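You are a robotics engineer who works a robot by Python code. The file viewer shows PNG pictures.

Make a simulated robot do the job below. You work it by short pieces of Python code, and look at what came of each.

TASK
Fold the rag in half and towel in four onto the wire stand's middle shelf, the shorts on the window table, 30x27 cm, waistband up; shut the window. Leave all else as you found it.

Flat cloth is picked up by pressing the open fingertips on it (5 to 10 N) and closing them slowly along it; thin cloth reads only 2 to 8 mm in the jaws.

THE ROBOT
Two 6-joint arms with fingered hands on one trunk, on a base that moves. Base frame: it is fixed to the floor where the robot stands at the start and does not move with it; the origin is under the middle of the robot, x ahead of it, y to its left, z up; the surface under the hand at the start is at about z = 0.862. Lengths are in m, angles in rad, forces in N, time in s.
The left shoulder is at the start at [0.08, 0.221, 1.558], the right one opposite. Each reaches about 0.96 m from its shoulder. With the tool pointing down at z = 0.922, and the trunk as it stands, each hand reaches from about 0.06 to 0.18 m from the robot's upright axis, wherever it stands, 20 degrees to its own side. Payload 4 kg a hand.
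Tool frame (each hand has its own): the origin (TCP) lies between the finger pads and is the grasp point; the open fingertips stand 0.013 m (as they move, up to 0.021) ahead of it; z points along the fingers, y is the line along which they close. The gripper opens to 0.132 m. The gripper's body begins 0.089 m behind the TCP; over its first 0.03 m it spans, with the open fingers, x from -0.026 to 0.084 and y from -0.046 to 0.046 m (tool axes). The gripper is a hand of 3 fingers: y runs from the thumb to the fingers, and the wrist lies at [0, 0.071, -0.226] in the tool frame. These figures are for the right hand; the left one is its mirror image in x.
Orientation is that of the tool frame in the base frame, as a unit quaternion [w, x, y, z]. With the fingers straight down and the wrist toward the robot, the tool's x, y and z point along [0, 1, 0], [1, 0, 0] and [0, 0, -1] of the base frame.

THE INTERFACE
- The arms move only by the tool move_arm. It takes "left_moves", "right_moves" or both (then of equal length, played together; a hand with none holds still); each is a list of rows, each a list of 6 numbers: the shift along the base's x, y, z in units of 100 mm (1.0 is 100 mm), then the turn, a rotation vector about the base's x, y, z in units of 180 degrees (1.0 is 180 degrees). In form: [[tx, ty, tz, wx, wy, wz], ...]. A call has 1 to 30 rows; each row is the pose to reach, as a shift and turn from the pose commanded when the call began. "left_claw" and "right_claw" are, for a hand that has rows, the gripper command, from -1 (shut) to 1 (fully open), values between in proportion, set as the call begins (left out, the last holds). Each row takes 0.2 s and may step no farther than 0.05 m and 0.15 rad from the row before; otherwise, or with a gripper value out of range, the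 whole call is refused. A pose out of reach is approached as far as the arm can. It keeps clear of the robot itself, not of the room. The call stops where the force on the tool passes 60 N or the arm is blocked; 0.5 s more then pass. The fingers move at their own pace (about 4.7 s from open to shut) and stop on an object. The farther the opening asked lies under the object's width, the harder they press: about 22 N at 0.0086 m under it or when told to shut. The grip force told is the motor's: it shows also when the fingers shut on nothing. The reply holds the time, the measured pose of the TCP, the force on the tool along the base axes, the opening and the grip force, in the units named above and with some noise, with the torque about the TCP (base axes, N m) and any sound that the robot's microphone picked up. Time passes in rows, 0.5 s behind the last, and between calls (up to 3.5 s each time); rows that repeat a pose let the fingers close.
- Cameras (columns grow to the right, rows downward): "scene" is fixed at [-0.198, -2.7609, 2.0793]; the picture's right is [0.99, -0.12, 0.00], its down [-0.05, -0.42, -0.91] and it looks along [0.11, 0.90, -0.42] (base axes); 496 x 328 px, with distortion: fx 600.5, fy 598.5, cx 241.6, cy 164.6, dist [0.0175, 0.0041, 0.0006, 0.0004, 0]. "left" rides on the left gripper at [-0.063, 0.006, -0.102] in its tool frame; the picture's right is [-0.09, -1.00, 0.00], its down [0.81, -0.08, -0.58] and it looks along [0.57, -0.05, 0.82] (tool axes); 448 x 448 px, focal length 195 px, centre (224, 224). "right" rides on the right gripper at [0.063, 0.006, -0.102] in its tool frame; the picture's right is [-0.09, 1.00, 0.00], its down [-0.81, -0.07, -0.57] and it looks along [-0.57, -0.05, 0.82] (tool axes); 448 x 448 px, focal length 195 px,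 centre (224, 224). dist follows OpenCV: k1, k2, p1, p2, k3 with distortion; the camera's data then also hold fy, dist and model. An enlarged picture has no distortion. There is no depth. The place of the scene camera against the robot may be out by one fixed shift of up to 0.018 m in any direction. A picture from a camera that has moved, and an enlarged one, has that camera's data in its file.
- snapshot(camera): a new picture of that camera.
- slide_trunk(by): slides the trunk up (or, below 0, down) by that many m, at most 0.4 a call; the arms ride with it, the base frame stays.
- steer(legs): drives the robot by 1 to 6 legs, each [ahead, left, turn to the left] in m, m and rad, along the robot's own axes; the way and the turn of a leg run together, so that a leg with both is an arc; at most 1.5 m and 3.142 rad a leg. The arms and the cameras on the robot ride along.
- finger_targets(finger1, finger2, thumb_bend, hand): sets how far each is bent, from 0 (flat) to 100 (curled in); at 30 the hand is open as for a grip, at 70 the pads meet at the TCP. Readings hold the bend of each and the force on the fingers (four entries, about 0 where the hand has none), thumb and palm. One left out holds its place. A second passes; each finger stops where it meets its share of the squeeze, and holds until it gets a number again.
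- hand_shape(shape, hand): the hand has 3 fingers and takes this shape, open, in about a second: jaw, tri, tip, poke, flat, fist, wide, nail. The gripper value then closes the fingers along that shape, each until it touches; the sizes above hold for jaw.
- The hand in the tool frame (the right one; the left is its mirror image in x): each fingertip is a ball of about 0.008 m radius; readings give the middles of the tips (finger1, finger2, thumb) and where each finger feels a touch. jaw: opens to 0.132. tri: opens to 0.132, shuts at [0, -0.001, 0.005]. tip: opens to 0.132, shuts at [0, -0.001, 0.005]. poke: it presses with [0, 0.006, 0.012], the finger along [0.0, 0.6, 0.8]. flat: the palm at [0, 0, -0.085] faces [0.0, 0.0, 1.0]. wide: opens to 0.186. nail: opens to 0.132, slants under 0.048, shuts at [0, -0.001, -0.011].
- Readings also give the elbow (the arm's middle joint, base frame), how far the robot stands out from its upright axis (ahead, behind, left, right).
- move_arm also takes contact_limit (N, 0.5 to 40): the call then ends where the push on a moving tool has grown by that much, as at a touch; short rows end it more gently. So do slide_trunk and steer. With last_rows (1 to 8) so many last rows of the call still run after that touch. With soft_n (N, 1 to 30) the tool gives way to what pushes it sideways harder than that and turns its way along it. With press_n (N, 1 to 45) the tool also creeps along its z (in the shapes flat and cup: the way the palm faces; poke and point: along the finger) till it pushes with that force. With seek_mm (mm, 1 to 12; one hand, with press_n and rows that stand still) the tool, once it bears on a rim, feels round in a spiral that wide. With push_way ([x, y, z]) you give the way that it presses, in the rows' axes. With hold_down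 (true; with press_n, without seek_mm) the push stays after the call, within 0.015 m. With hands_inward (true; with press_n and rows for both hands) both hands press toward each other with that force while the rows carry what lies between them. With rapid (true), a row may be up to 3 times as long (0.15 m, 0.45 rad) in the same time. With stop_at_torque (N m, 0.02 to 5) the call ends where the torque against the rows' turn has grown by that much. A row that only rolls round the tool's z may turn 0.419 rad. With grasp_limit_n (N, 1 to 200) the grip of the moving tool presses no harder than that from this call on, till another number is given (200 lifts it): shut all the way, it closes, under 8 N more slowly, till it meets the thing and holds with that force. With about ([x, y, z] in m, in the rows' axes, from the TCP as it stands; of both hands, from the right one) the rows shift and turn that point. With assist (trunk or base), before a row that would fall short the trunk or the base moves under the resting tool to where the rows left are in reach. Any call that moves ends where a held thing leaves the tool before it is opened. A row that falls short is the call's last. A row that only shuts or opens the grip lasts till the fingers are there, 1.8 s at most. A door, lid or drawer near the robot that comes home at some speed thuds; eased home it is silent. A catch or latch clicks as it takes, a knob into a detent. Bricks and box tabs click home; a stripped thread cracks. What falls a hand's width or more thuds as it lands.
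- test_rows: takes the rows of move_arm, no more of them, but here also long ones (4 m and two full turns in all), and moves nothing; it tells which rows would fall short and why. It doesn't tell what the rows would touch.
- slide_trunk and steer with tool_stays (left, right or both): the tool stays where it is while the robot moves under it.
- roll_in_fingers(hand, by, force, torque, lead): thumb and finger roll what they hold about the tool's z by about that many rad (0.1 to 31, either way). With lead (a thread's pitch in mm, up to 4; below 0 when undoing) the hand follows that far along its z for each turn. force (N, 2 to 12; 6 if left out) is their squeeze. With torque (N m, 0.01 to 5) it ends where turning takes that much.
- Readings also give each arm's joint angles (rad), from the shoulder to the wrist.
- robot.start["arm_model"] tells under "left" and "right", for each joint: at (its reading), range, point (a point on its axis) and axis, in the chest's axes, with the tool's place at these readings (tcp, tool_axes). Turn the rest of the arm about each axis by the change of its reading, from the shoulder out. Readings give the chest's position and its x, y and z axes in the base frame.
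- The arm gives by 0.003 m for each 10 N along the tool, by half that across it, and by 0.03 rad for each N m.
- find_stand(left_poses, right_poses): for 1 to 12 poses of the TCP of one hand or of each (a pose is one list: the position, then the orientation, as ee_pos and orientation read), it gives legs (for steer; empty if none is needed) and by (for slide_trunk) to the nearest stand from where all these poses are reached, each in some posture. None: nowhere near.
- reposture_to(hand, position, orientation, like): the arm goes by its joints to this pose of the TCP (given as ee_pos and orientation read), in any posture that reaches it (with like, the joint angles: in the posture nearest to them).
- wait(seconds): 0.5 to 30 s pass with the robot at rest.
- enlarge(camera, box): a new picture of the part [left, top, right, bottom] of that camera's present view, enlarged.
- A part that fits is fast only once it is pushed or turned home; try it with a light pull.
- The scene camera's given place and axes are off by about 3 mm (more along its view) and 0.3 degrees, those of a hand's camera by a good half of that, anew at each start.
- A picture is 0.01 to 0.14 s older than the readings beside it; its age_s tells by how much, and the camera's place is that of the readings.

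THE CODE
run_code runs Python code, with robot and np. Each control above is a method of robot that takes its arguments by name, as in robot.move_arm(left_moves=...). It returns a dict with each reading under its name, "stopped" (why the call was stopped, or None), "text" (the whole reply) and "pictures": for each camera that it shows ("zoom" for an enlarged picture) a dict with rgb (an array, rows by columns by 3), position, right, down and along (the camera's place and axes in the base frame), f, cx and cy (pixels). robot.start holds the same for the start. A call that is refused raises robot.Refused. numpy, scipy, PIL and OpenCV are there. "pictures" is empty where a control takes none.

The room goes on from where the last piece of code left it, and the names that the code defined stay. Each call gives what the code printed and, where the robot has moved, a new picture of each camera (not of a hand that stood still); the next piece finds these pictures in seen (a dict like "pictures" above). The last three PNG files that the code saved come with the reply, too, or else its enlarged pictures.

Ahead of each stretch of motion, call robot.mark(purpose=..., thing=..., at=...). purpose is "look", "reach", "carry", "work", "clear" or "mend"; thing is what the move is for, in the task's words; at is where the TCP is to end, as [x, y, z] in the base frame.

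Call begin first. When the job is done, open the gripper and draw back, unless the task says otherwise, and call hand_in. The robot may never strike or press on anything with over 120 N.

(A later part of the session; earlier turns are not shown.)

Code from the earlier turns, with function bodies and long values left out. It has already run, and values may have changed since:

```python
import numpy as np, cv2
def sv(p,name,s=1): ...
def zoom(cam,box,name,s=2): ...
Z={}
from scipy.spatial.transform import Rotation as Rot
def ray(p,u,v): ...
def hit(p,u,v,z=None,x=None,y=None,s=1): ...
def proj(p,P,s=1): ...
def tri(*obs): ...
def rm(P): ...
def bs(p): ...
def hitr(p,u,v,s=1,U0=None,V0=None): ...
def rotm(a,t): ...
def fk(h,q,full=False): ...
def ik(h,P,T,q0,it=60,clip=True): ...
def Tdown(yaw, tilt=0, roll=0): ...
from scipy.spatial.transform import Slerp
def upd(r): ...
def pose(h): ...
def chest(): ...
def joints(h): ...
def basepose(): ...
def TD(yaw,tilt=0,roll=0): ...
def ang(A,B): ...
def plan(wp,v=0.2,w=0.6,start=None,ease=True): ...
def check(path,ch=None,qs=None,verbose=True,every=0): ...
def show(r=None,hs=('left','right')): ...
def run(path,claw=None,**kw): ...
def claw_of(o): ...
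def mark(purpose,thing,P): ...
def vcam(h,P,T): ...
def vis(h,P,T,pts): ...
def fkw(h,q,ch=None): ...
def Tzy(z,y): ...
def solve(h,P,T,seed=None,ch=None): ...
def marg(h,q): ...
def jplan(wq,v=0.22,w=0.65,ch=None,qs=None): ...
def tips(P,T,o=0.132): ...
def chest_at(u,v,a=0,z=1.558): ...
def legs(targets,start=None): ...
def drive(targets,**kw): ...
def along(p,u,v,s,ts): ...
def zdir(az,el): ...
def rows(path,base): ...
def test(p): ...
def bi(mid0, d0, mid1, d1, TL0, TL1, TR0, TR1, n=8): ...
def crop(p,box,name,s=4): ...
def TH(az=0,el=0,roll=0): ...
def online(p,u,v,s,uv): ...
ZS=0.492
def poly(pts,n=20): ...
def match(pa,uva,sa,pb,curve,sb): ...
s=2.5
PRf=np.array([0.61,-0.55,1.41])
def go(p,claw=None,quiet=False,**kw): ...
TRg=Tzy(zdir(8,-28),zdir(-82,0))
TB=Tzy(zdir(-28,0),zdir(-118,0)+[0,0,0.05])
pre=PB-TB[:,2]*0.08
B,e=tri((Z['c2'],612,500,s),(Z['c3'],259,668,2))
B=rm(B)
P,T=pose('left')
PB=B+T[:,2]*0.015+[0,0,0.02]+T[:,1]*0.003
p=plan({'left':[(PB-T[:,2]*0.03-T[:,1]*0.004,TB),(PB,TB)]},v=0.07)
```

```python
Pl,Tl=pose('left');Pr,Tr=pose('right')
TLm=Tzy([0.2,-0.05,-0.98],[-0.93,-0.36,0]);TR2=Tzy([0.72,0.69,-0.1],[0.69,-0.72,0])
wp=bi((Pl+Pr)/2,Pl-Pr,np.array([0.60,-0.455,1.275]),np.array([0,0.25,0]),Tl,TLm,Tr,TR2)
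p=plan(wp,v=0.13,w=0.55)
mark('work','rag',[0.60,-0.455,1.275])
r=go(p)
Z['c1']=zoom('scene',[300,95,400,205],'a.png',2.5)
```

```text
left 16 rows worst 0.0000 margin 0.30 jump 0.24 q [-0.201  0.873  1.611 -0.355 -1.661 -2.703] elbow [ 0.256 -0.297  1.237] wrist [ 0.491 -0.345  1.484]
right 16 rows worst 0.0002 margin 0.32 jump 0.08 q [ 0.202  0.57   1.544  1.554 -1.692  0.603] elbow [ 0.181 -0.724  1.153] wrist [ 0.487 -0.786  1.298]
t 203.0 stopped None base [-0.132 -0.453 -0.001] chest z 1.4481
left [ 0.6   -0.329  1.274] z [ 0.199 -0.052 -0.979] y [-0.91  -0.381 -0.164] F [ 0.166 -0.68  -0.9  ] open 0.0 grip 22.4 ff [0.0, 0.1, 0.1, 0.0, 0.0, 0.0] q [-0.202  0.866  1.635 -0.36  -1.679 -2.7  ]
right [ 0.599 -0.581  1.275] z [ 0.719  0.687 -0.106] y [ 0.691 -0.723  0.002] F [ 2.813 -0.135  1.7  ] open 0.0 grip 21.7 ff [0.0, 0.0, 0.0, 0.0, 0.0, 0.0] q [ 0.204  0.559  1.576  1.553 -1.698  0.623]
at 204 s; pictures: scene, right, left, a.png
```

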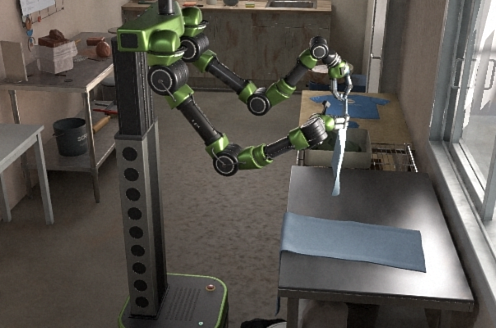

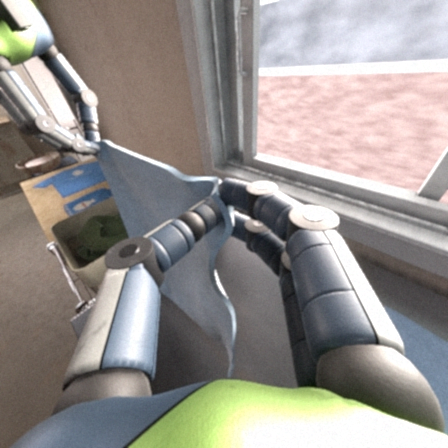

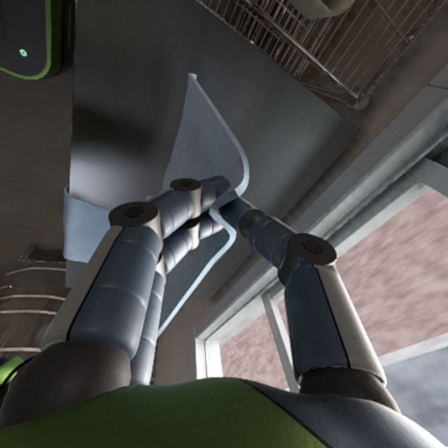

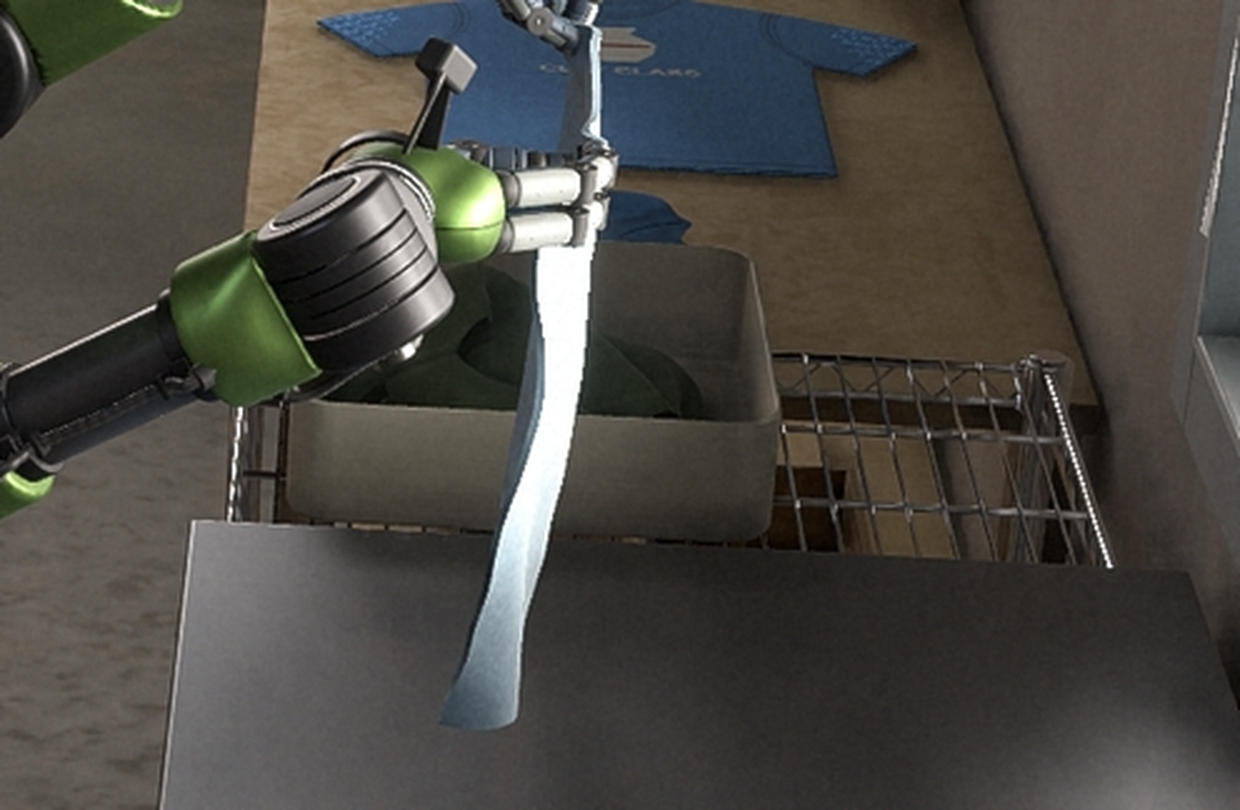

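```python
vl,vr=-0.330,-0.581
wp={'left':[],'right':[]}
for u,z in [(0.635,1.262),(0.60,1.226),(0.52,1.183),(0.41,1.125),(0.292,1.072)]:
    wp['left'].append(([u,vl,z],TLm));wp['right'].append(([u+0.003,vr,z],TR2))
p=plan(wp,v=0.11)
mark('work','rag',[0.292,-0.455,1.072])
r=go(p)
Z['m1']=zoom('scene',[255,140,355,220],'a.png',2.5)
Z['m2']=zoom('left',[200,100,400,300],'b.png',2)
```

```text
left 21 rows worst 0.0001 margin 0.08 jump 0.08 q [-0.444 -0.147  2.482 -0.524 -1.596 -2.493] elbow [-0.064 -0.228  1.072] wrist [ 0.183 -0.345  1.281]
right 21 rows worst 0.0002 margin 0.09 jump 0.10 q [ 0.448 -0.339  2.057  1.542 -1.92   0.193] elbow [-0.128 -0.639  1.082] wrist [ 0.182 -0.787  1.095]
t 209.1 stopped None base [-0.132 -0.453 -0.001] chest z 1.4481
left [ 0.292 -0.329  1.073] z [ 0.198 -0.046 -0.979] y [-0.913 -0.373 -0.167] F [ 0.41  -0.414 -0.6  ] open 0.0 grip 21.8 ff [0.1, 0.0, 0.1, 0.1, 0.1, 0.0] q [-0.45  -0.148  2.487 -0.531 -1.602 -2.496]
right [ 0.295 -0.58   1.073] z [ 0.722  0.686 -0.095] y [ 0.689 -0.725 -0.   ] F [2.985 0.422 1.9  ] open 0.0 grip 22.0 ff [0.1, 0.0, 0.1, 0.0, 0.0, 0.0] q [ 0.449 -0.346  2.063  1.545 -1.915  0.192]
at 209 s; pictures: scene, right, left, a.png, b.png
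```

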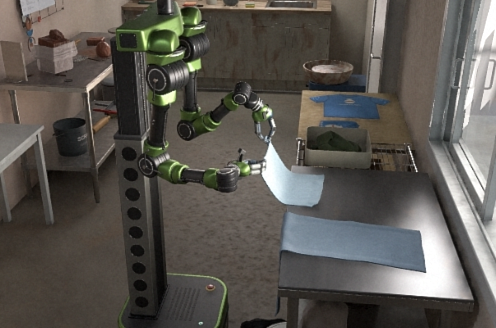

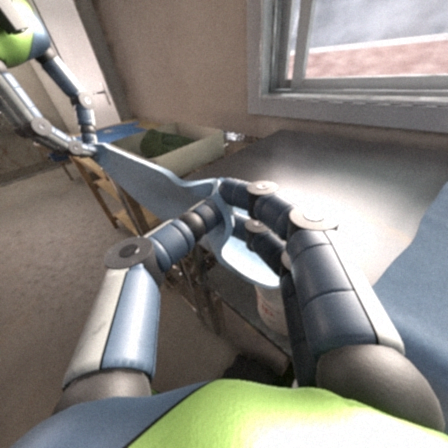

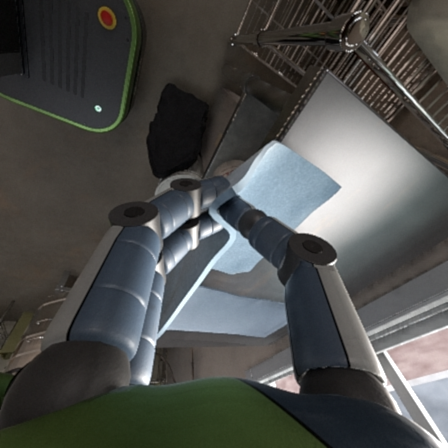

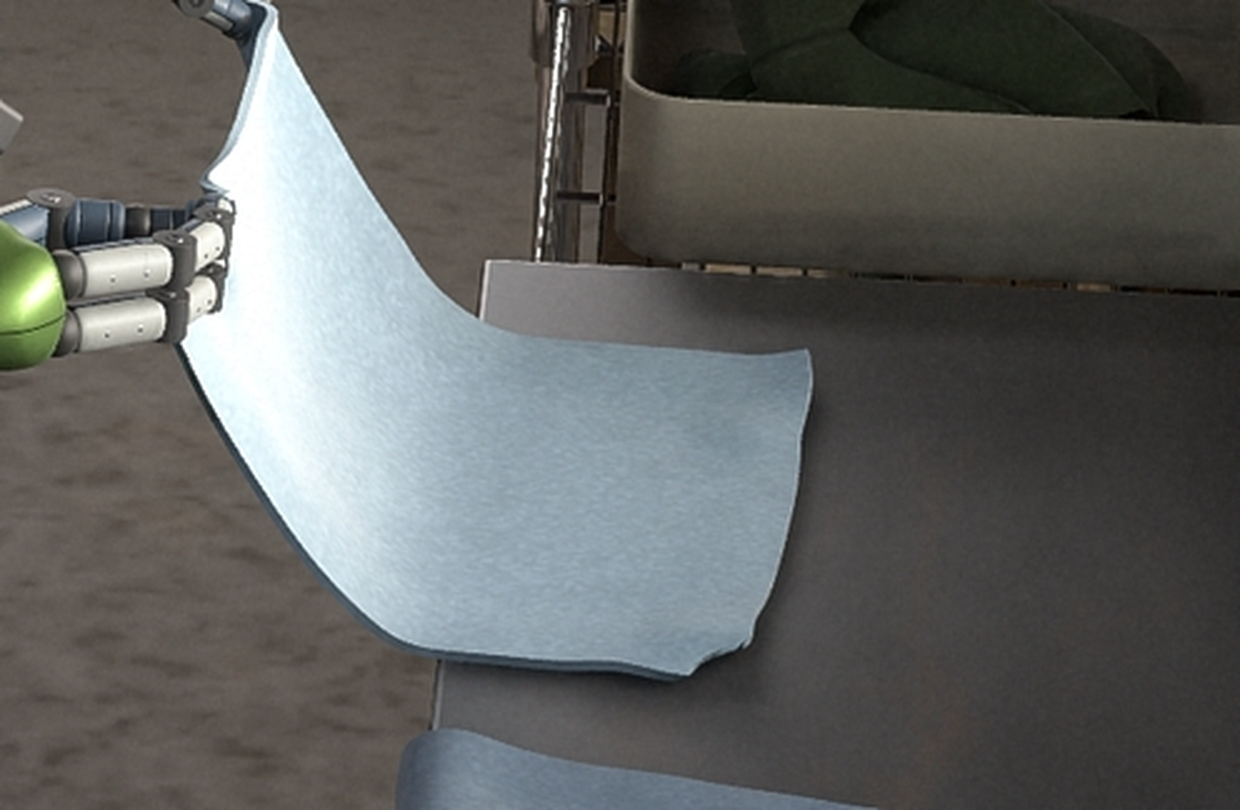

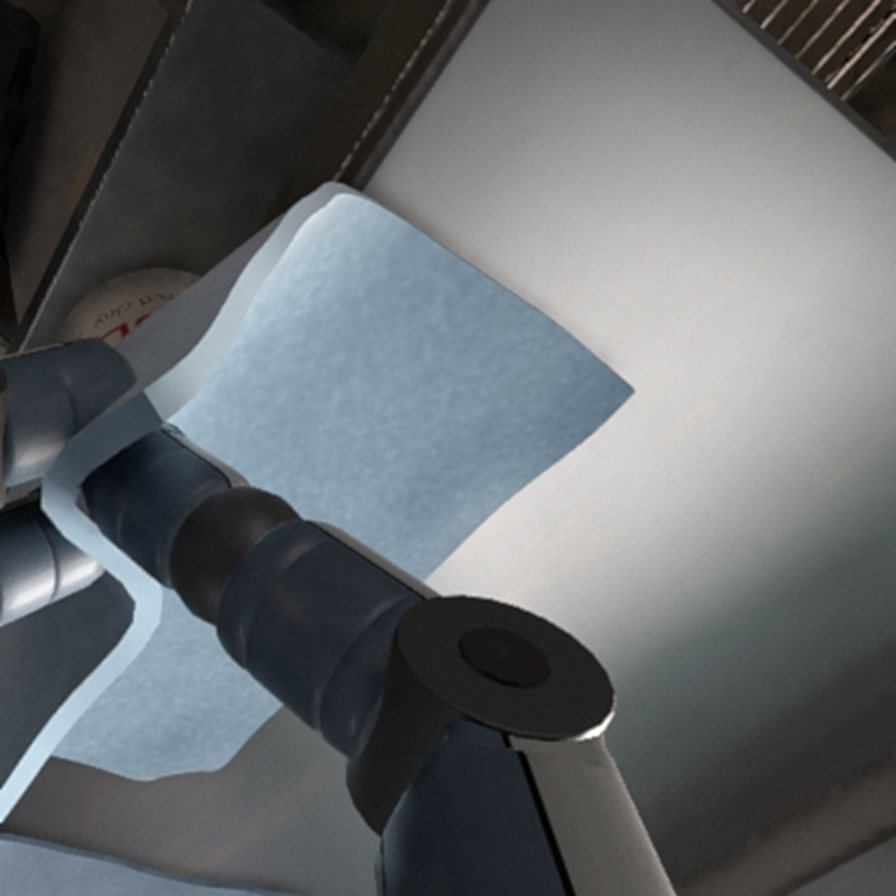

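```python
D=rm(tri((Z['m1'],808,350,2.5),(Z['m2'],635,391,2))[0]);print(D)
for uv in [(812,385),(795,520),(752,640),(692,670),(600,664),(750,355),(550,338)]: print(uv,rm(hit(Z['m1'],*uv,z=0.905,s=2.5)))
for uv in [(222,768),(140,780),(430,578),(500,505),(500,280)]: print(uv,rm(hit(Z['m2'],*uv,z=0.905,s=2)))
```

```text
[ 0.539 -0.315  0.914]
(812, 385) [ 0.541 -0.332  0.905]
(795, 520) [ 0.533 -0.461  0.905]
(752, 640) [ 0.516 -0.567  0.905]
(692, 670) [ 0.492 -0.595  0.905]
(600, 664) [ 0.456 -0.595  0.905]
(750, 355) [ 0.514 -0.305  0.905]
(550, 338) [ 0.426 -0.299  0.905]
(222, 768) [ 0.524 -0.584  0.905]
(140, 780) [ 0.484 -0.606  0.905]
(430, 578) [ 0.539 -0.428  0.905]
(500, 505) [ 0.539 -0.382  0.905]
(500, 280) [ 0.461 -0.305  0.905]
at 209 s; pictures: none, as the robot has not moved
```

```python
TRe=TD(-90,12,22);print(TRe[:,2]);TLe=Tzy([-0.25,0.0,-0.97],[-0.96,-0.22,0])
sr=Slerp([0,1],Rot.from_matrix([TR2,TRe]));sl=Slerp([0,1],Rot.from_matrix([TLm,TLe]))
wp={'left':[([0.279,-0.329,1.075],TLm),([0.37,-0.329,1.072],sl(0.25).as_matrix()),([0.455,-0.329,1.025],sl(0.6).as_matrix()),([0.494,-0.329,0.97],sl(0.9).as_matrix()),([0.499,-0.329,0.941],TLe)],
    'right':[([0.294,-0.58,1.074],TR2),([0.378,-0.579,1.068],sr(0.3).as_matrix()),([0.457,-0.578,1.022],sr(0.65).as_matrix()),([0.497,-0.577,0.968],sr(0.92).as_matrix()),([0.503,-0.577,0.938],TRe)]}
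p1=plan({h:wp[h][:1] for h in wp},v=0.04,ease=False)
p2=plan({h:wp[h][1:] for h in wp},v=0.10,w=0.5,start={h:p1[h][-1] for h in wp})
p={h:p1[h]+p1[h][-1:]+p2[h] for h in wp}
mark('work','rag',[0.50,-0.45,0.94])
r=go(p)
Z['m1']=zoom('scene',[260,145,350,215],'a.png',2.5)
```

```text
[ 0.193  0.375 -0.907]
left 19 rows worst 0.0002 margin 0.06 jump 0.10 q [-0.202  0.488  1.31  -0.233 -1.408 -2.736] elbow [ 0.154 -0.277  1.136] wrist [ 0.489 -0.345  1.177]
right 19 rows worst 0.0000 margin 0.09 jump 0.12 q [ 0.098  0.38   1.305  1.095 -1.613  1.444] elbow [ 0.123 -0.694  1.115] wrist [ 0.465 -0.727  1.117]
t 213.6 stopped None base [-0.132 -0.453 -0.001] chest z 1.4481
left [ 0.498 -0.329  0.941] z [-0.246 -0.003 -0.969] y [-0.944 -0.228  0.24 ] F [ 0.218 -0.05   0.4  ] open 0.0 grip 21.8 ff [0.0, 0.0, 0.1, 0.1, 0.0, 0.1] q [-0.202  0.464  1.356 -0.229 -1.422 -2.74 ]
right [ 0.502 -0.578  0.938] z [ 0.191  0.376 -0.907] y [ 0.082 -0.926 -0.367] F [ 0.531 -0.488  0.3  ] open 0.0 grip 22.1 ff [0.0, 0.0, 0.0, 0.0, 0.0, 0.1] q [ 0.101  0.36   1.344  1.1   -1.627  1.454]
at 214 s; pictures: scene, right, left, a.png
```

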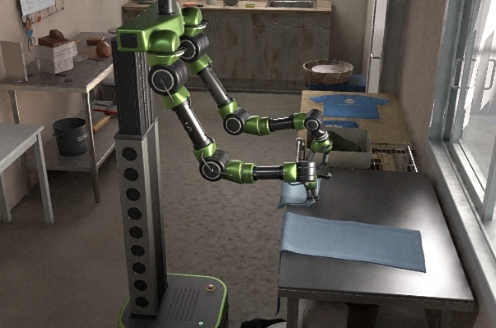

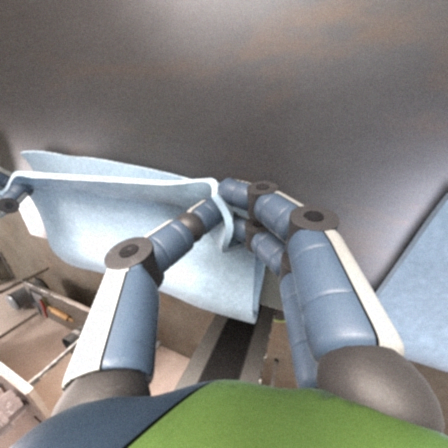

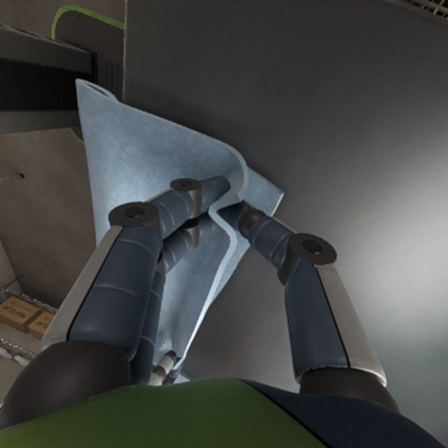

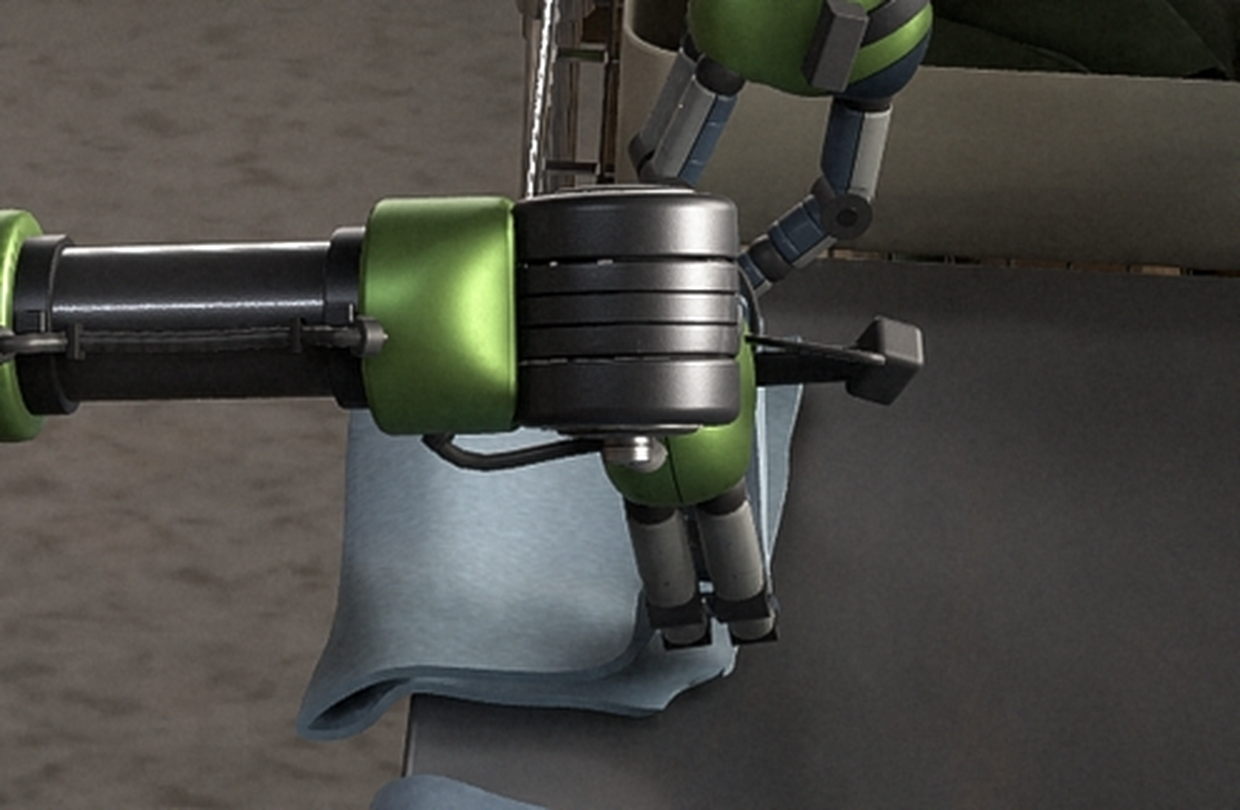

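```python
Pl,Tl=pose('left');Pr,Tr=pose('right')
Pr2=Pr+[-0.007,0,0]
p=plan({'left':[(Pl+[0.004,0,0.002],Tl),(Pl+[0.022,0,0.03],Tl)],'right':[(Pr2+[0,-0.002,0.001],Tr),(Pr2+[0,-0.026,0.028],Tr)]},v=0.025,ease=False)
p={'left':[(Pl,Tl)]*2+p['left'],'right':[(Pr2,Tr)]*2+p['right']}
mark('clear','rag',Pl+[0.022,0,0.03])
r=go(p,claw={'left':claw_of(0.055),'right':claw_of(0.055)})
Z['m1']=zoom('scene',[260,145,350,215],'a.png',2.5)
Z['m2']=zoom('right',[0,100,320,420],'b.png',2)
Z['m3']=zoom('left',[30,30,350,350],'c.png',2)
```

```text
left 11 rows worst 0.0001 margin 0.25 jump 0.03 q [-0.194  0.554  1.293 -0.225 -1.447 -2.755] elbow [ 0.176 -0.279  1.149] wrist [ 0.509 -0.344  1.206]
right 11 rows worst 0.0001 margin 0.30 jump 0.01 q [ 0.152  0.367  1.409  1.11  -1.705  1.498] elbow [ 0.119 -0.702  1.112] wrist [ 0.458 -0.754  1.145]
t 217.8 stopped None base [-0.132 -0.453 -0.001] chest z 1.4481
left [ 0.521 -0.329  0.971] z [-0.246 -0.003 -0.969] y [-0.944 -0.228  0.24 ] F [0.341 0.289 0.2  ] open 0.0558 grip 0.1 ff [0.1, 0.0, 0.0, 0.0, 0.0, 0.1] q [-0.195  0.543  1.319 -0.225 -1.457 -2.756]
right [ 0.495 -0.604  0.965] z [ 0.19   0.378 -0.906] y [ 0.082 -0.926 -0.369] F [ 0.242 -0.147  0.1  ] open 0.0555 grip 0.0 ff [0.0, 0.0, 0.0, 0.1, 0.0, 0.0] q [ 0.155  0.354  1.429  1.114 -1.709  1.503]
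at 218 s; pictures: scene, right, left, a.png, b.png, c.png
```

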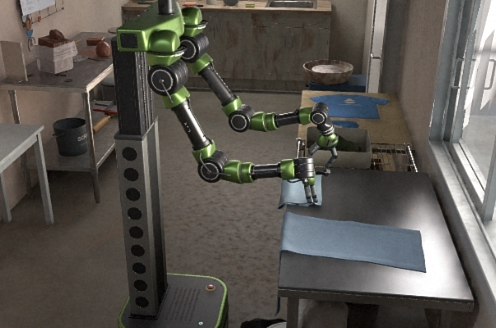

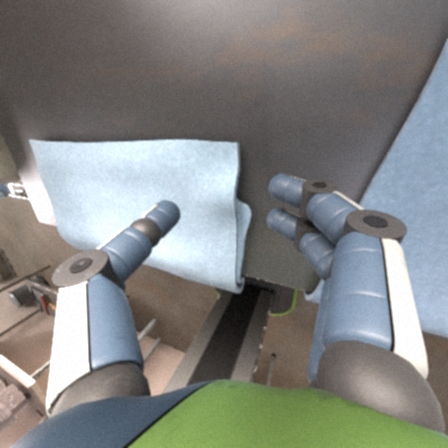

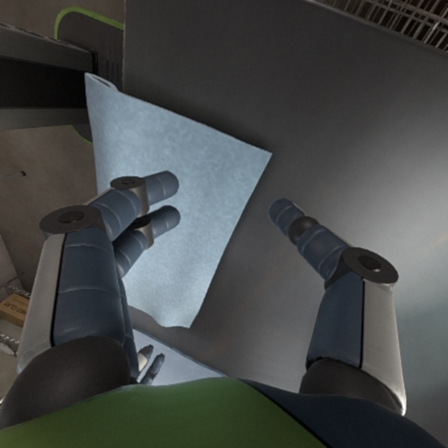

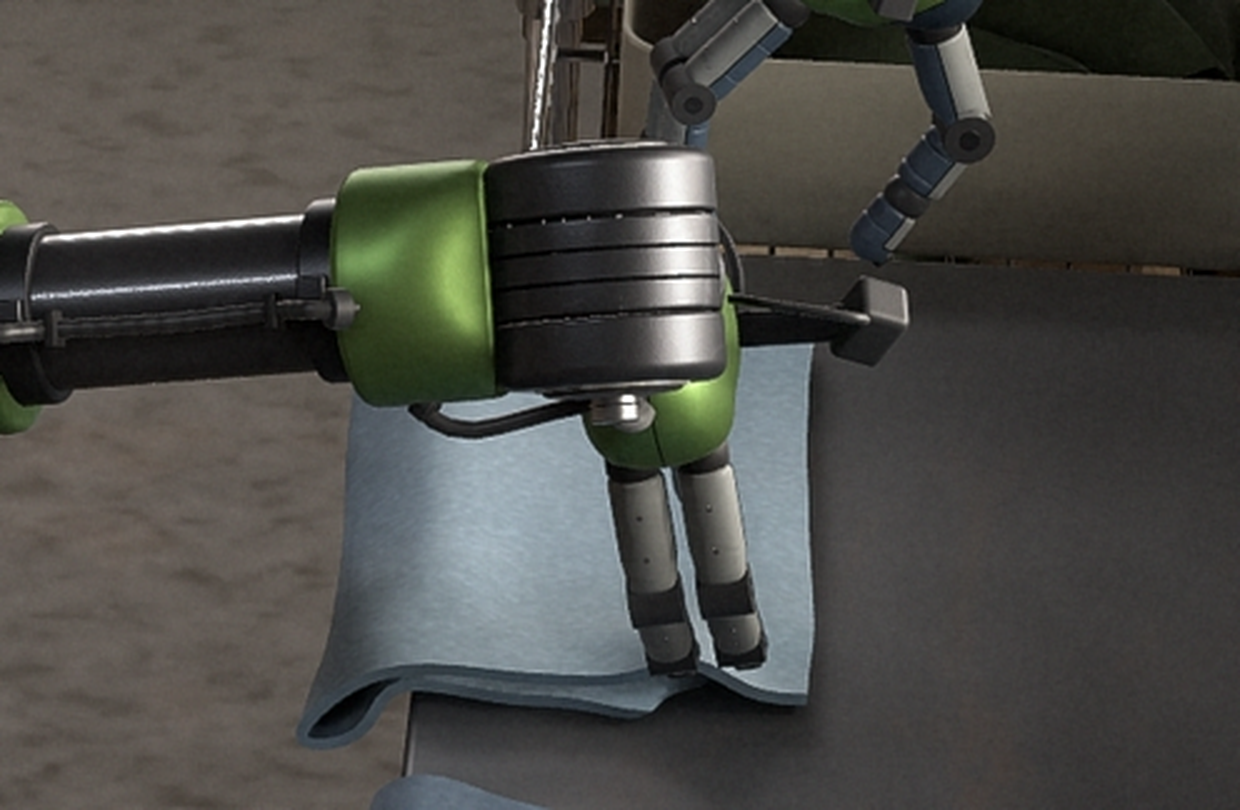

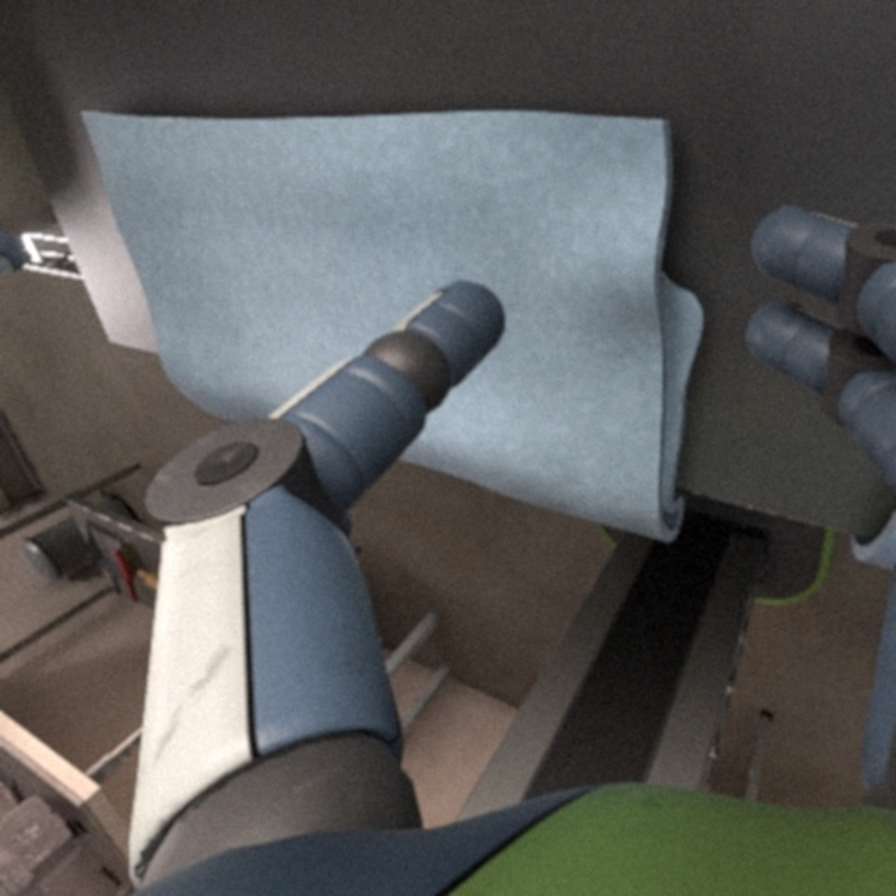

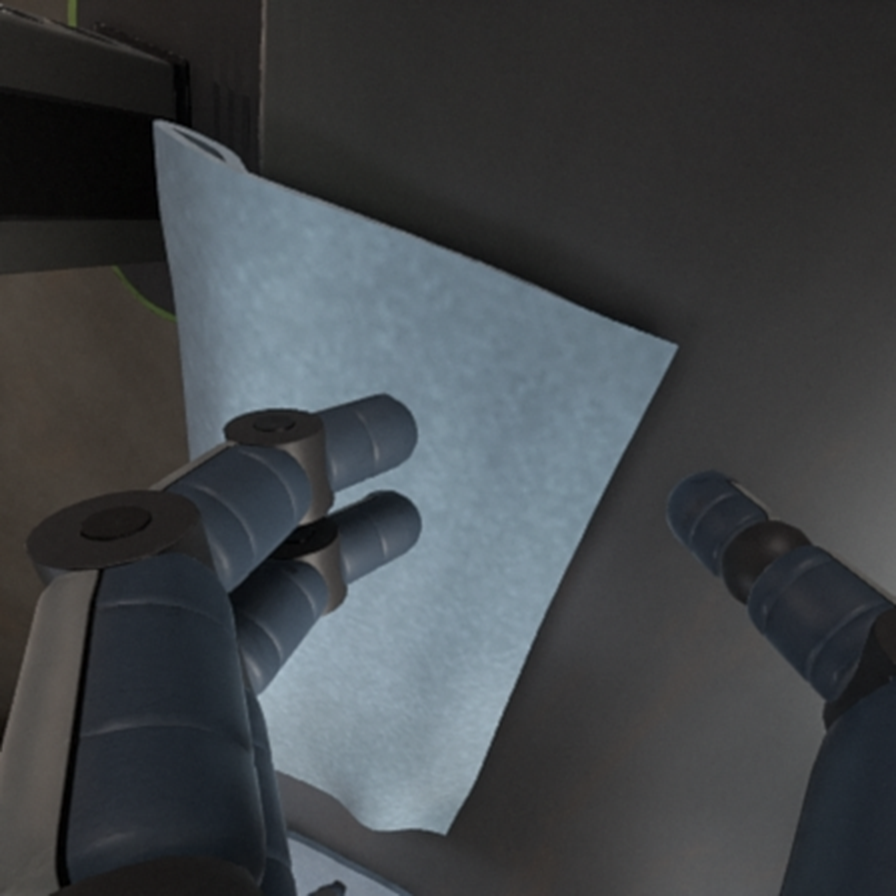

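```python
print('R end',rm(tri((Z['m1'],303,738,2.5),(Z['m2'],670,538,2))[0]))
print('L end',[rm(hit(Z['m3'],156,122,z=z,s=2)) for z in (0.89,0.90)],rm(hit(Z['m3'],678,346,z=0.912,s=2)))
print('top R',rm(tri((Z['m1'],808,694,2.5),(Z['m2'],664,120,2))[0]),'bot R',rm(hit(Z['m1'],650,712,z=0.903,s=2.5)))
def THh(h,az,el,roll_in):
    sg=1 if h=='left' else -1
    T=TH(az*sg,el);Ta=T@rotm([0,0,1],np.radians(roll_in));Tb=T@rotm([0,0,1],-np.radians(roll_in))
    return Ta if (Ta[1,1]*sg<Tb[1,1]*sg)==(roll_in>0) else Tb
TCl=THh('left',0,-18,0);TCr=THh('right',0,-18,0);vc=-0.453
q1,e1=solve('left',[0.51,-0.33,1.025],TD(-145,0,-5))
q2,e2=solve('left',[0.335,vc+0.115,1.0],TH(0,-28),[-0.5,-0.2,2,-0.3,-1.3,0.6]);q3,e3=solve('left',[0.312,vc+0.106,0.908],TCl,q2)
qa,ea=solve('right',[0.48,-0.62,1.02],TD(-75,20,10));qb,eb=solve('right',[0.335,vc-0.115,1.0],TH(0,-28),[-0.5,-0.2,2,-0.3,-1.3,0.6]);qc,ec=solve('right',[0.312,vc-0.106,0.903],TCr,qb)
print(q1,q2,q3,qa,qb,qc,e1,e2,e3,ea,eb,ec)
p=jplan({'left':[q1,q2,q3],'right':[qa,qb,qc]},w=0.7);check(p)
def body(h,P,T):
    sg=-1 if h=='left' else 1
    return np.array([P+T@np.array(x) for x in ([0,0,0],[0,0.04,-0.05],[0,-0.04,-0.05],[0,0,-0.11],[sg*0.068,0.005,-0.105],[0,0.071,-0.226])])
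for (P,T),(P2,T2) in zip(p['left'],p['right']):
    a,b_=body('left',P,T),body('right',P2,T2);print(P,P2,round(np.linalg.norm(a[:,None]-b_[None],axis=2).min(),3),tips(P,T,0.055)[:,2].min().round(3),tips(P2,T2,0.055)[:,2].min().round(3))
test(p)
```

```text
R end [ 0.353 -0.589  0.881]
L end [array([ 0.353, -0.3  ,  0.89 ]), array([ 0.362, -0.298,  0.9  ])] [ 0.535 -0.298  0.912]
top R [ 0.531 -0.593  0.912] bot R [ 0.475 -0.597  0.903]
[-0.235  0.49   1.55  -0.443 -1.602 -2.41 ] [-0.441 -0.348  2.28  -0.16  -1.581  0.41 ] [-0.587 -0.476  2.004 -0.34  -1.073  0.681] [ 0.137  0.353  1.647  0.998 -1.915  1.414] [-0.463 -0.341  2.276 -0.169 -1.588  0.431] [-0.611 -0.465  1.983 -0.354 -1.073  0.712] 1.3820772465953802e-06 3.7165665884449696e-07 0.00018193741109759576 7.929818918164481e-05 3.6236772905267486e-07 2.527321245767818e-07
left 27 rows worst 0.0001 margin 0.26 jump 0.24 q [-0.587 -0.476  2.004 -0.34  -1.073  0.681] elbow [-0.164 -0.159  1.098] wrist [ 0.119 -0.347  1.045]
right 27 rows worst 0.0001 margin 0.10 jump 0.22 q [-0.611 -0.465  1.983 -0.354 -1.073  0.712] elbow [-0.159 -0.754  1.096] wrist [ 0.119 -0.559  1.04 ]
[ 0.516 -0.317  0.973] [ 0.484 -0.604  0.965] 0.258 0.961 0.946
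[ 0.51  -0.305  0.987] [ 0.472 -0.608  0.976] 0.267 0.976 0.958
[ 0.509 -0.312  1.005] [ 0.473 -0.614  0.995] 0.261 0.995 0.978
[ 0.511 -0.326  1.019] [ 0.481 -0.619  1.014] 0.25 1.012 0.999
[ 0.511 -0.342  1.025] [ 0.484 -0.619  1.022] 0.233 1.018 1.009
[ 0.507 -0.357  1.022] [ 0.482 -0.615  1.019] 0.214 1.014 1.008
[ 0.502 -0.37   1.018] [ 0.477 -0.61   1.014] 0.196 1.009 1.005
[ 0.497 -0.382  1.015] [ 0.472 -0.605  1.008] 0.181 1.005 1.001
[ 0.492 -0.392  1.013] [ 0.466 -0.6    1.003] 0.168 1.001 0.994
[ 0.486 -0.401  1.011] [ 0.459 -0.596  0.998] 0.159 0.998 0.987
[ 0.48  -0.407  1.011] [ 0.452 -0.592  0.994] 0.151 0.995 0.98
[ 0.474 -0.411  1.011] [ 0.444 -0.588  0.99 ] 0.137 0.993 0.975
[ 0.467 -0.413  1.012] [ 0.436 -0.585  0.987] 0.126 0.991 0.969
[ 0.459 -0.413  1.013] [ 0.427 -0.582  0.985] 0.119 0.99 0.965
[ 0.451 -0.411  1.014] [ 0.418 -0.579  0.983] 0.116 0.989 0.962
[ 0.442 -0.407  1.015] [ 0.408 -0.577  0.983] 0.116 0.988 0.959
[ 0.432 -0.401  1.016] [ 0.399 -0.575  0.983] 0.119 0.987 0.957
[ 0.421 -0.394  1.016] [ 0.389 -0.574  0.984] 0.108 0.986 0.957
[ 0.408 -0.385  1.016] [ 0.379 -0.573  0.986] 0.099 0.984 0.957
[ 0.394 -0.374  1.014] [ 0.368 -0.572  0.988] 0.093 0.982 0.958
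[ 0.378 -0.363  1.012] [ 0.358 -0.571  0.991] 0.09 0.979 0.96
[ 0.361 -0.351  1.009] [ 0.348 -0.57   0.995] 0.091 0.975 0.963
[ 0.338 -0.339  1.   ] [ 0.337 -0.568  0.999] 0.094 0.967 0.966
[ 0.315 -0.336  0.981] [ 0.329 -0.559  0.996] 0.086 0.947 0.961
[ 0.313 -0.341  0.952] [ 0.321 -0.55   0.959] 0.075 0.917 0.924
[ 0.313 -0.345  0.924] [ 0.316 -0.555  0.922] 0.074 0.889 0.887
[ 0.312 -0.347  0.908] [ 0.312 -0.559  0.903] 0.076 0.873 0.868
every row is in reach
at 218 s; pictures: scene
```

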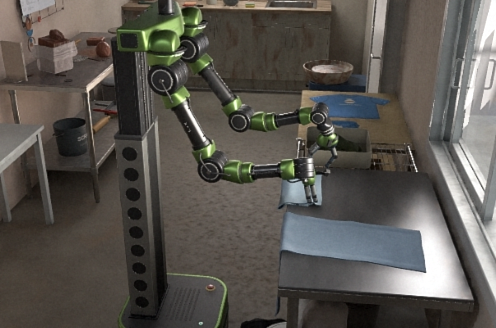

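```python
PCl=np.array([0.368,vc+0.106,0.899]);PCr=np.array([0.365,vc-0.106,0.892])
qc,ec=solve('right',[0.312,vc-0.106,0.895],TCr,qb);q3,e3=solve('left',[0.312,vc+0.106,0.902],TCl,q2)
p=jplan({'left':[q1,q2,q3],'right':[qa,qb,qc]},w=0.7)
mark('reach','rag',PCl)
r=go(p,quiet=True)
p=plan({'left':[(PCl,TCl)],'right':[(PCr,TCr)]},v=0.07)
r=go(p,quiet=True)
Z['m1']=zoom('scene',[250,150,340,215],'a.png',2.5)
```

```text
t 224.5 stopped None base [-0.132 -0.453 -0.001] chest z 1.4481
left [ 0.313 -0.347  0.902] z [ 0.952 -0.005 -0.307] y [0.307 0.003 0.952] F [-0.287  0.753 -0.8  ] open 0.0558 grip 0.0 ff [0.1, 0.0, 0.0, 0.0, 0.0, 0.2] q [-0.588 -0.476  1.986 -0.342 -1.051  0.686]
right [ 0.312 -0.558  0.896] z [ 0.951  0.002 -0.309] y [ 0.309 -0.006  0.951] F [2.888 0.398 1.4  ] open 0.0554 grip 0.1 ff [0.1, 0.1, 0.0, 0.1, 0.0, 0.0] q [-0.613 -0.466  1.962 -0.354 -1.049  0.723]
t 226.3 stopped None base [-0.132 -0.453 -0.001] chest z 1.4481
left [ 0.368 -0.347  0.899] z [ 0.952  0.007 -0.307] y [ 0.307 -0.002  0.952] F [-0.652  0.561 -0.8  ] open 0.0558 grip 0.0 ff [0.1, 0.1, 0.0, 0.1, 0.0, 0.1] q [-0.471 -0.346  1.892 -0.286 -1.058  0.553]
right [ 0.366 -0.559  0.892] z [ 0.951 -0.001 -0.309] y [0.309 0.002 0.951] F [2.936 0.204 1.5  ] open 0.0554 grip 0.0 ff [0.1, 0.1, 0.1, 0.1, 0.0, 0.0] q [-0.489 -0.342  1.869 -0.297 -1.042  0.576]
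at 226 s; pictures: scene, right, left, a.png
```

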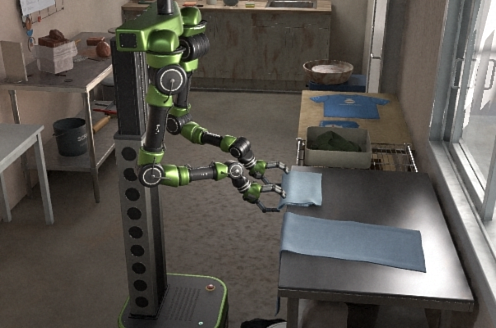

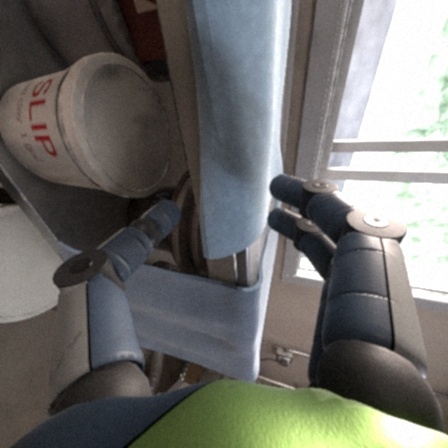

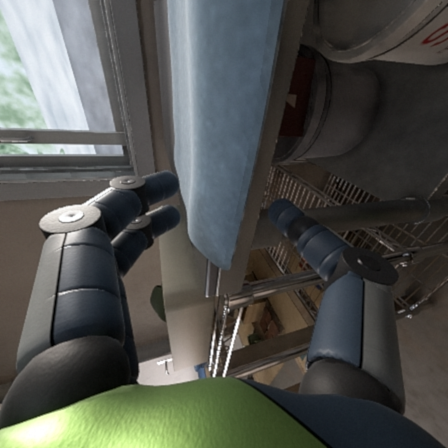

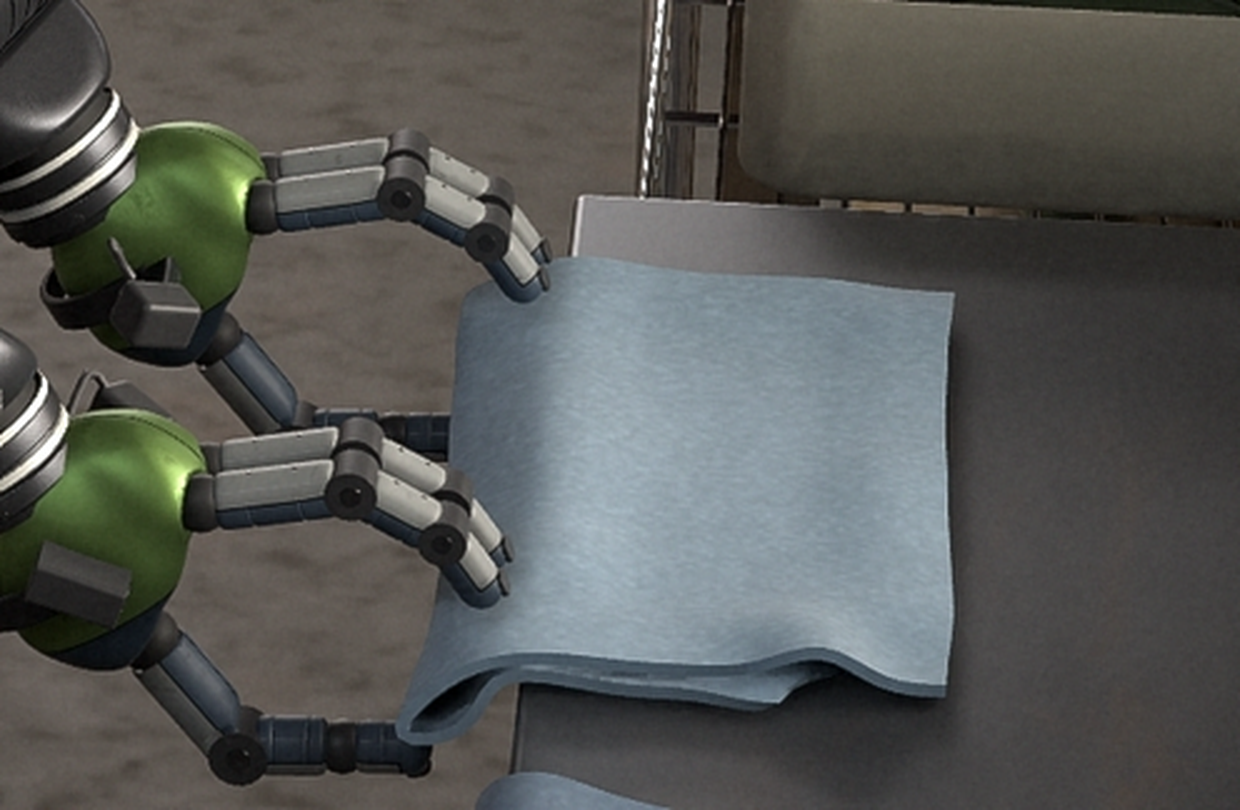

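```python
PCl=PCl+[0.004,0,0.001];PCr=PCr+[0.004,0,0.002]
r=run({'left':[(PCl,TCl)]*11,'right':[(PCr,TCr)]*11},claw={'left':-1,'right':-1});show()
b=basepose()
TKl=THh('left',0,-3,20);TKr=THh('right',0,-3,20)
def two(L,half=0.106,vc_=None):
    vc_=vc if vc_ is None else vc_
    return {'left':[([u,vc_+half,z],THh('left',0,el,ro)) for u,z,el,ro in L],'right':[([u,vc_-half,z],THh('right',0,el,ro)) for u,z,el,ro in L]}
p=plan(two([(0.385,0.96,-18,3),(0.425,1.06,-12,12),(0.425,1.14,-3,20)]),v=0.12)
mark('carry','rag',[0.65,0.015,0.535])
r=go(p)
Z['m1']=zoom('scene',[255,105,355,195],'a.png',2.5)
```

```text
t 229.0 stopped None base [-0.132 -0.453 -0.001] chest z 1.4481
left [ 0.371 -0.347  0.9  ] z [ 0.952 -0.002 -0.306] y [ 0.306 -0.004  0.952] F [-2.4    0.133  1.2  ] open 0.0 grip 21.4 ff [0.0, 0.0, 0.0, 0.0, 0.0, 0.0] q [-0.463 -0.339  1.89  -0.276 -1.056  0.532]
right [ 0.368 -0.559  0.894] z [ 0.951 -0.002 -0.308] y [0.308 0.003 0.951] F [1.53  0.477 2.7  ] open 0.0 grip 22.2 ff [0.0, 0.0, 0.0, 0.0, 0.0, 0.1] q [-0.487 -0.339  1.871 -0.295 -1.047  0.572]
left 12 rows worst 0.0002 margin 0.29 jump 0.07 q [-0.491 -0.16   2.276 -0.574 -1.443  0.189] elbow [-0.072 -0.224  1.072] wrist [ 0.203 -0.371  1.218]
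right 12 rows worst 0.0002 margin 0.29 jump 0.07 q [-0.506 -0.154  2.271 -0.584 -1.451  0.201] elbow [-0.069 -0.686  1.072] wrist [ 0.203 -0.535  1.218]
t 232.2 stopped None base [-0.132 -0.453 -0.001] chest z 1.4481
left [ 0.426 -0.347  1.139] z [ 0.998 -0.    -0.06 ] y [ 0.057 -0.337  0.94 ] F [-0.306 -2.957 -0.7  ] open 0.0 grip 22.0 ff [0.1, 0.0, 0.0, 0.0, 0.0, 0.0] q [-0.497 -0.168  2.292 -0.572 -1.454  0.195]
right [ 0.427 -0.558  1.14 ] z [ 0.999 -0.001 -0.052] y [0.049 0.34  0.939] F [3.565 4.785 0.9  ] open 0.0 grip 21.9 ff [0.1, 0.0, 0.1, 0.0, 0.1, 0.1] q [-0.517 -0.161  2.283 -0.592 -1.457  0.209]
at 233 s; pictures: scene, right, left, a.png
```

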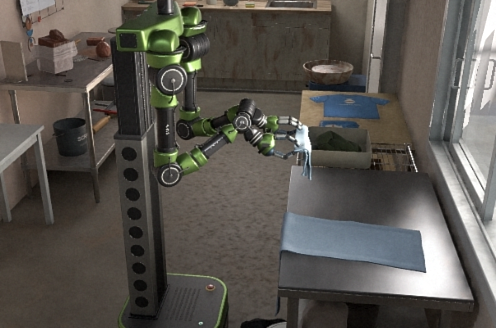

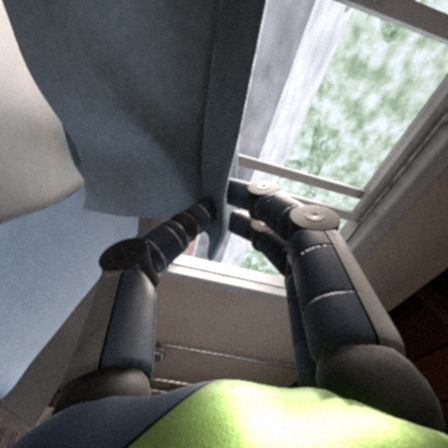

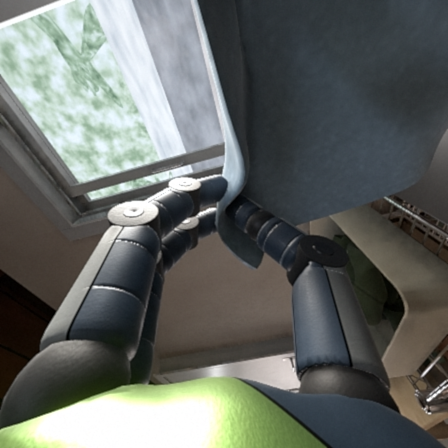

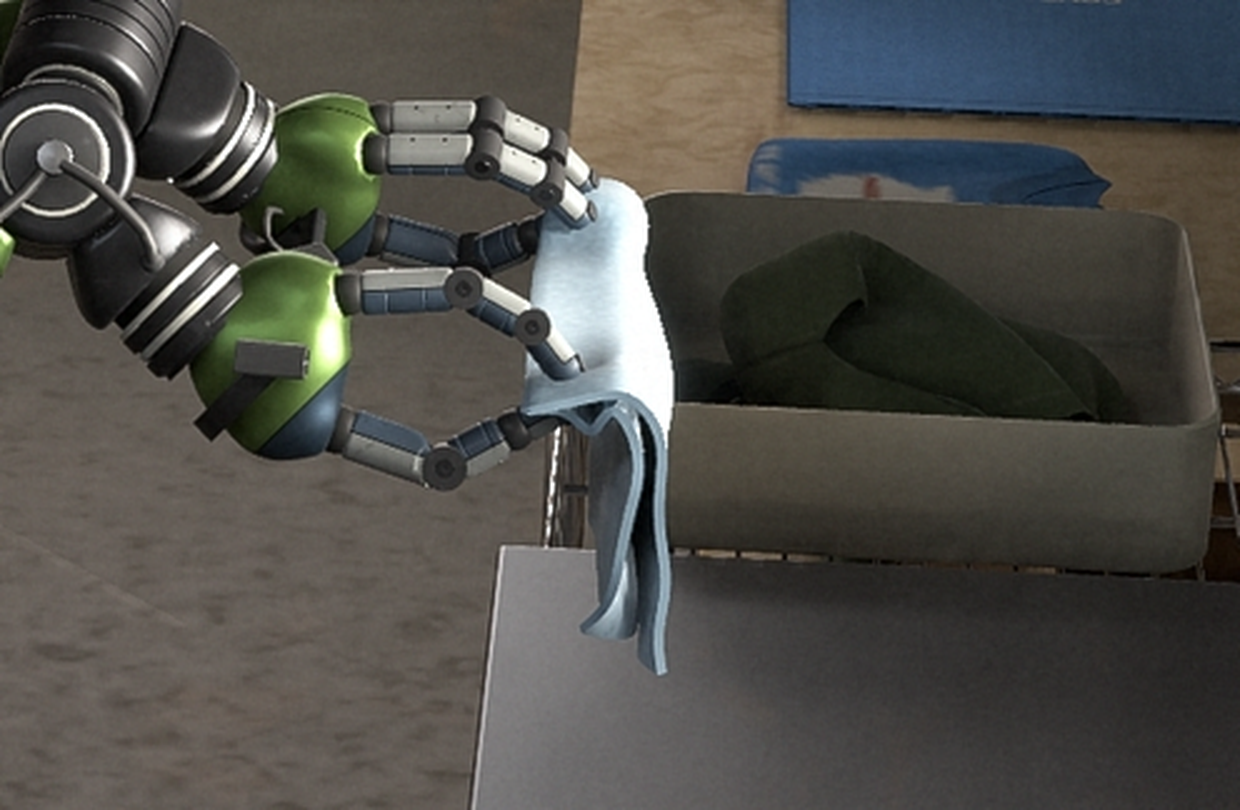

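```python
print('bottom',hitr(Z['m1'],662,672,2.5,V0=-0.597),hitr(Z['m1'],625,638,2.5,V0=-0.585))
VS=0.0145
def clear_stand(path,ch,qs):
    res=check(path,ch,qs,verbose=False);C,A=ch;mp=9;mt=9;ms=9
    for h in path:
        for q,(P,T) in zip(res[h]['Q'],path[h]):
            pts=fk(h,q,True)[2]@A.T+C;el,wr=pts[2],pts[4];d=(wr-el)/np.linalg.norm(wr-el)
            S=[(el,0.06),(el+d*0.08,0.05)]+[(el+d*t,0.03) for t in np.arange(0.1,0.27,0.02)]+[(wr-d*0.06,0.038),(wr,0.046)]
            sg=-1 if h=='left' else 1
            S+=[(P+T@np.array(x),r_) for x,r_ in (([0,0.04,-0.17],0.036),([0,0,-0.11],0.04),([sg*0.068,0.005,-0.105],0.02),([-sg*0.04,0,-0.125],0.015),([0.012,0.045,-0.05],0.013),([-0.012,0.045,-0.05],0.013),([0,-0.045,-0.05],0.013),([0,-0.009,0.004],0.009))]
            for X,r_ in S:
                for pv in (-0.166,0.195):
                    if X[2]<0.9: mp=min(mp,np.hypot(X[0]-0.42,X[1]-pv)-0.0125-r_)
                du=max(0.405-X[0],0)
                mt=min(mt,np.hypot(du,max(0.828-X[2],X[2]-0.865,0))-r_);ms=min(ms,np.hypot(du,max(X[2]-ZS,0))-r_)
    return dict(post=round(mp,3),top=round(mt,3),shelf=round(ms,3),err=round(max(r_['err'] for r_ in res.values()),4),margin=round(min(r_['margin'] for r_ in res.values()),2))
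for bu,cz in ((-0.15,0.98),(-0.12,0.98),(-0.12,0.93)):
    ch=chest_at(bu,VS,0,cz)
    st=two([(bu+0.475,0.67,-3,20)],0.1045,VS);st={h:st[h][0] for h in st}
    qs={h:solve(h,*st[h],joints(h),ch)[0] for h in st}
    p=plan(two([(0.55,0.67,-3,20),(0.80,0.665,-3,20),(0.785,0.625,-6,20),(0.72,0.58,-15,20),(0.645,0.535,-32,15),(0.58,0.56,-28,15),(0.33,0.62,-10,10)],0.1045,VS),start=st)
    print(bu,cz,qs['left'],clear_stand(p,ch,qs))
```

```text
bottom [ 0.477 -0.597  1.024] [ 0.46  -0.585  1.034]
-0.15 0.98 [-0.681 -0.354  2.432 -0.687 -1.506  0.347] {'post': np.float64(0.012), 'top': np.float64(0.033), 'shelf': np.float64(0.019), 'err': np.float64(0.0001), 'margin': np.float64(0.16)}
-0.12 0.98 [-0.681 -0.354  2.432 -0.687 -1.506  0.347] {'post': np.float64(0.011), 'top': np.float64(0.034), 'shelf': np.float64(0.019), 'err': np.float64(0.0), 'margin': np.float64(0.14)}
-0.12 0.93 [-0.681 -0.272  2.536 -0.688 -1.65   0.229] {'post': np.float64(0.011), 'top': np.float64(0.034), 'shelf': np.float64(0.019), 'err': np.float64(0.0), 'margin': np.float64(0.03)}
at 233 s; pictures: none, as the robot has not moved
```

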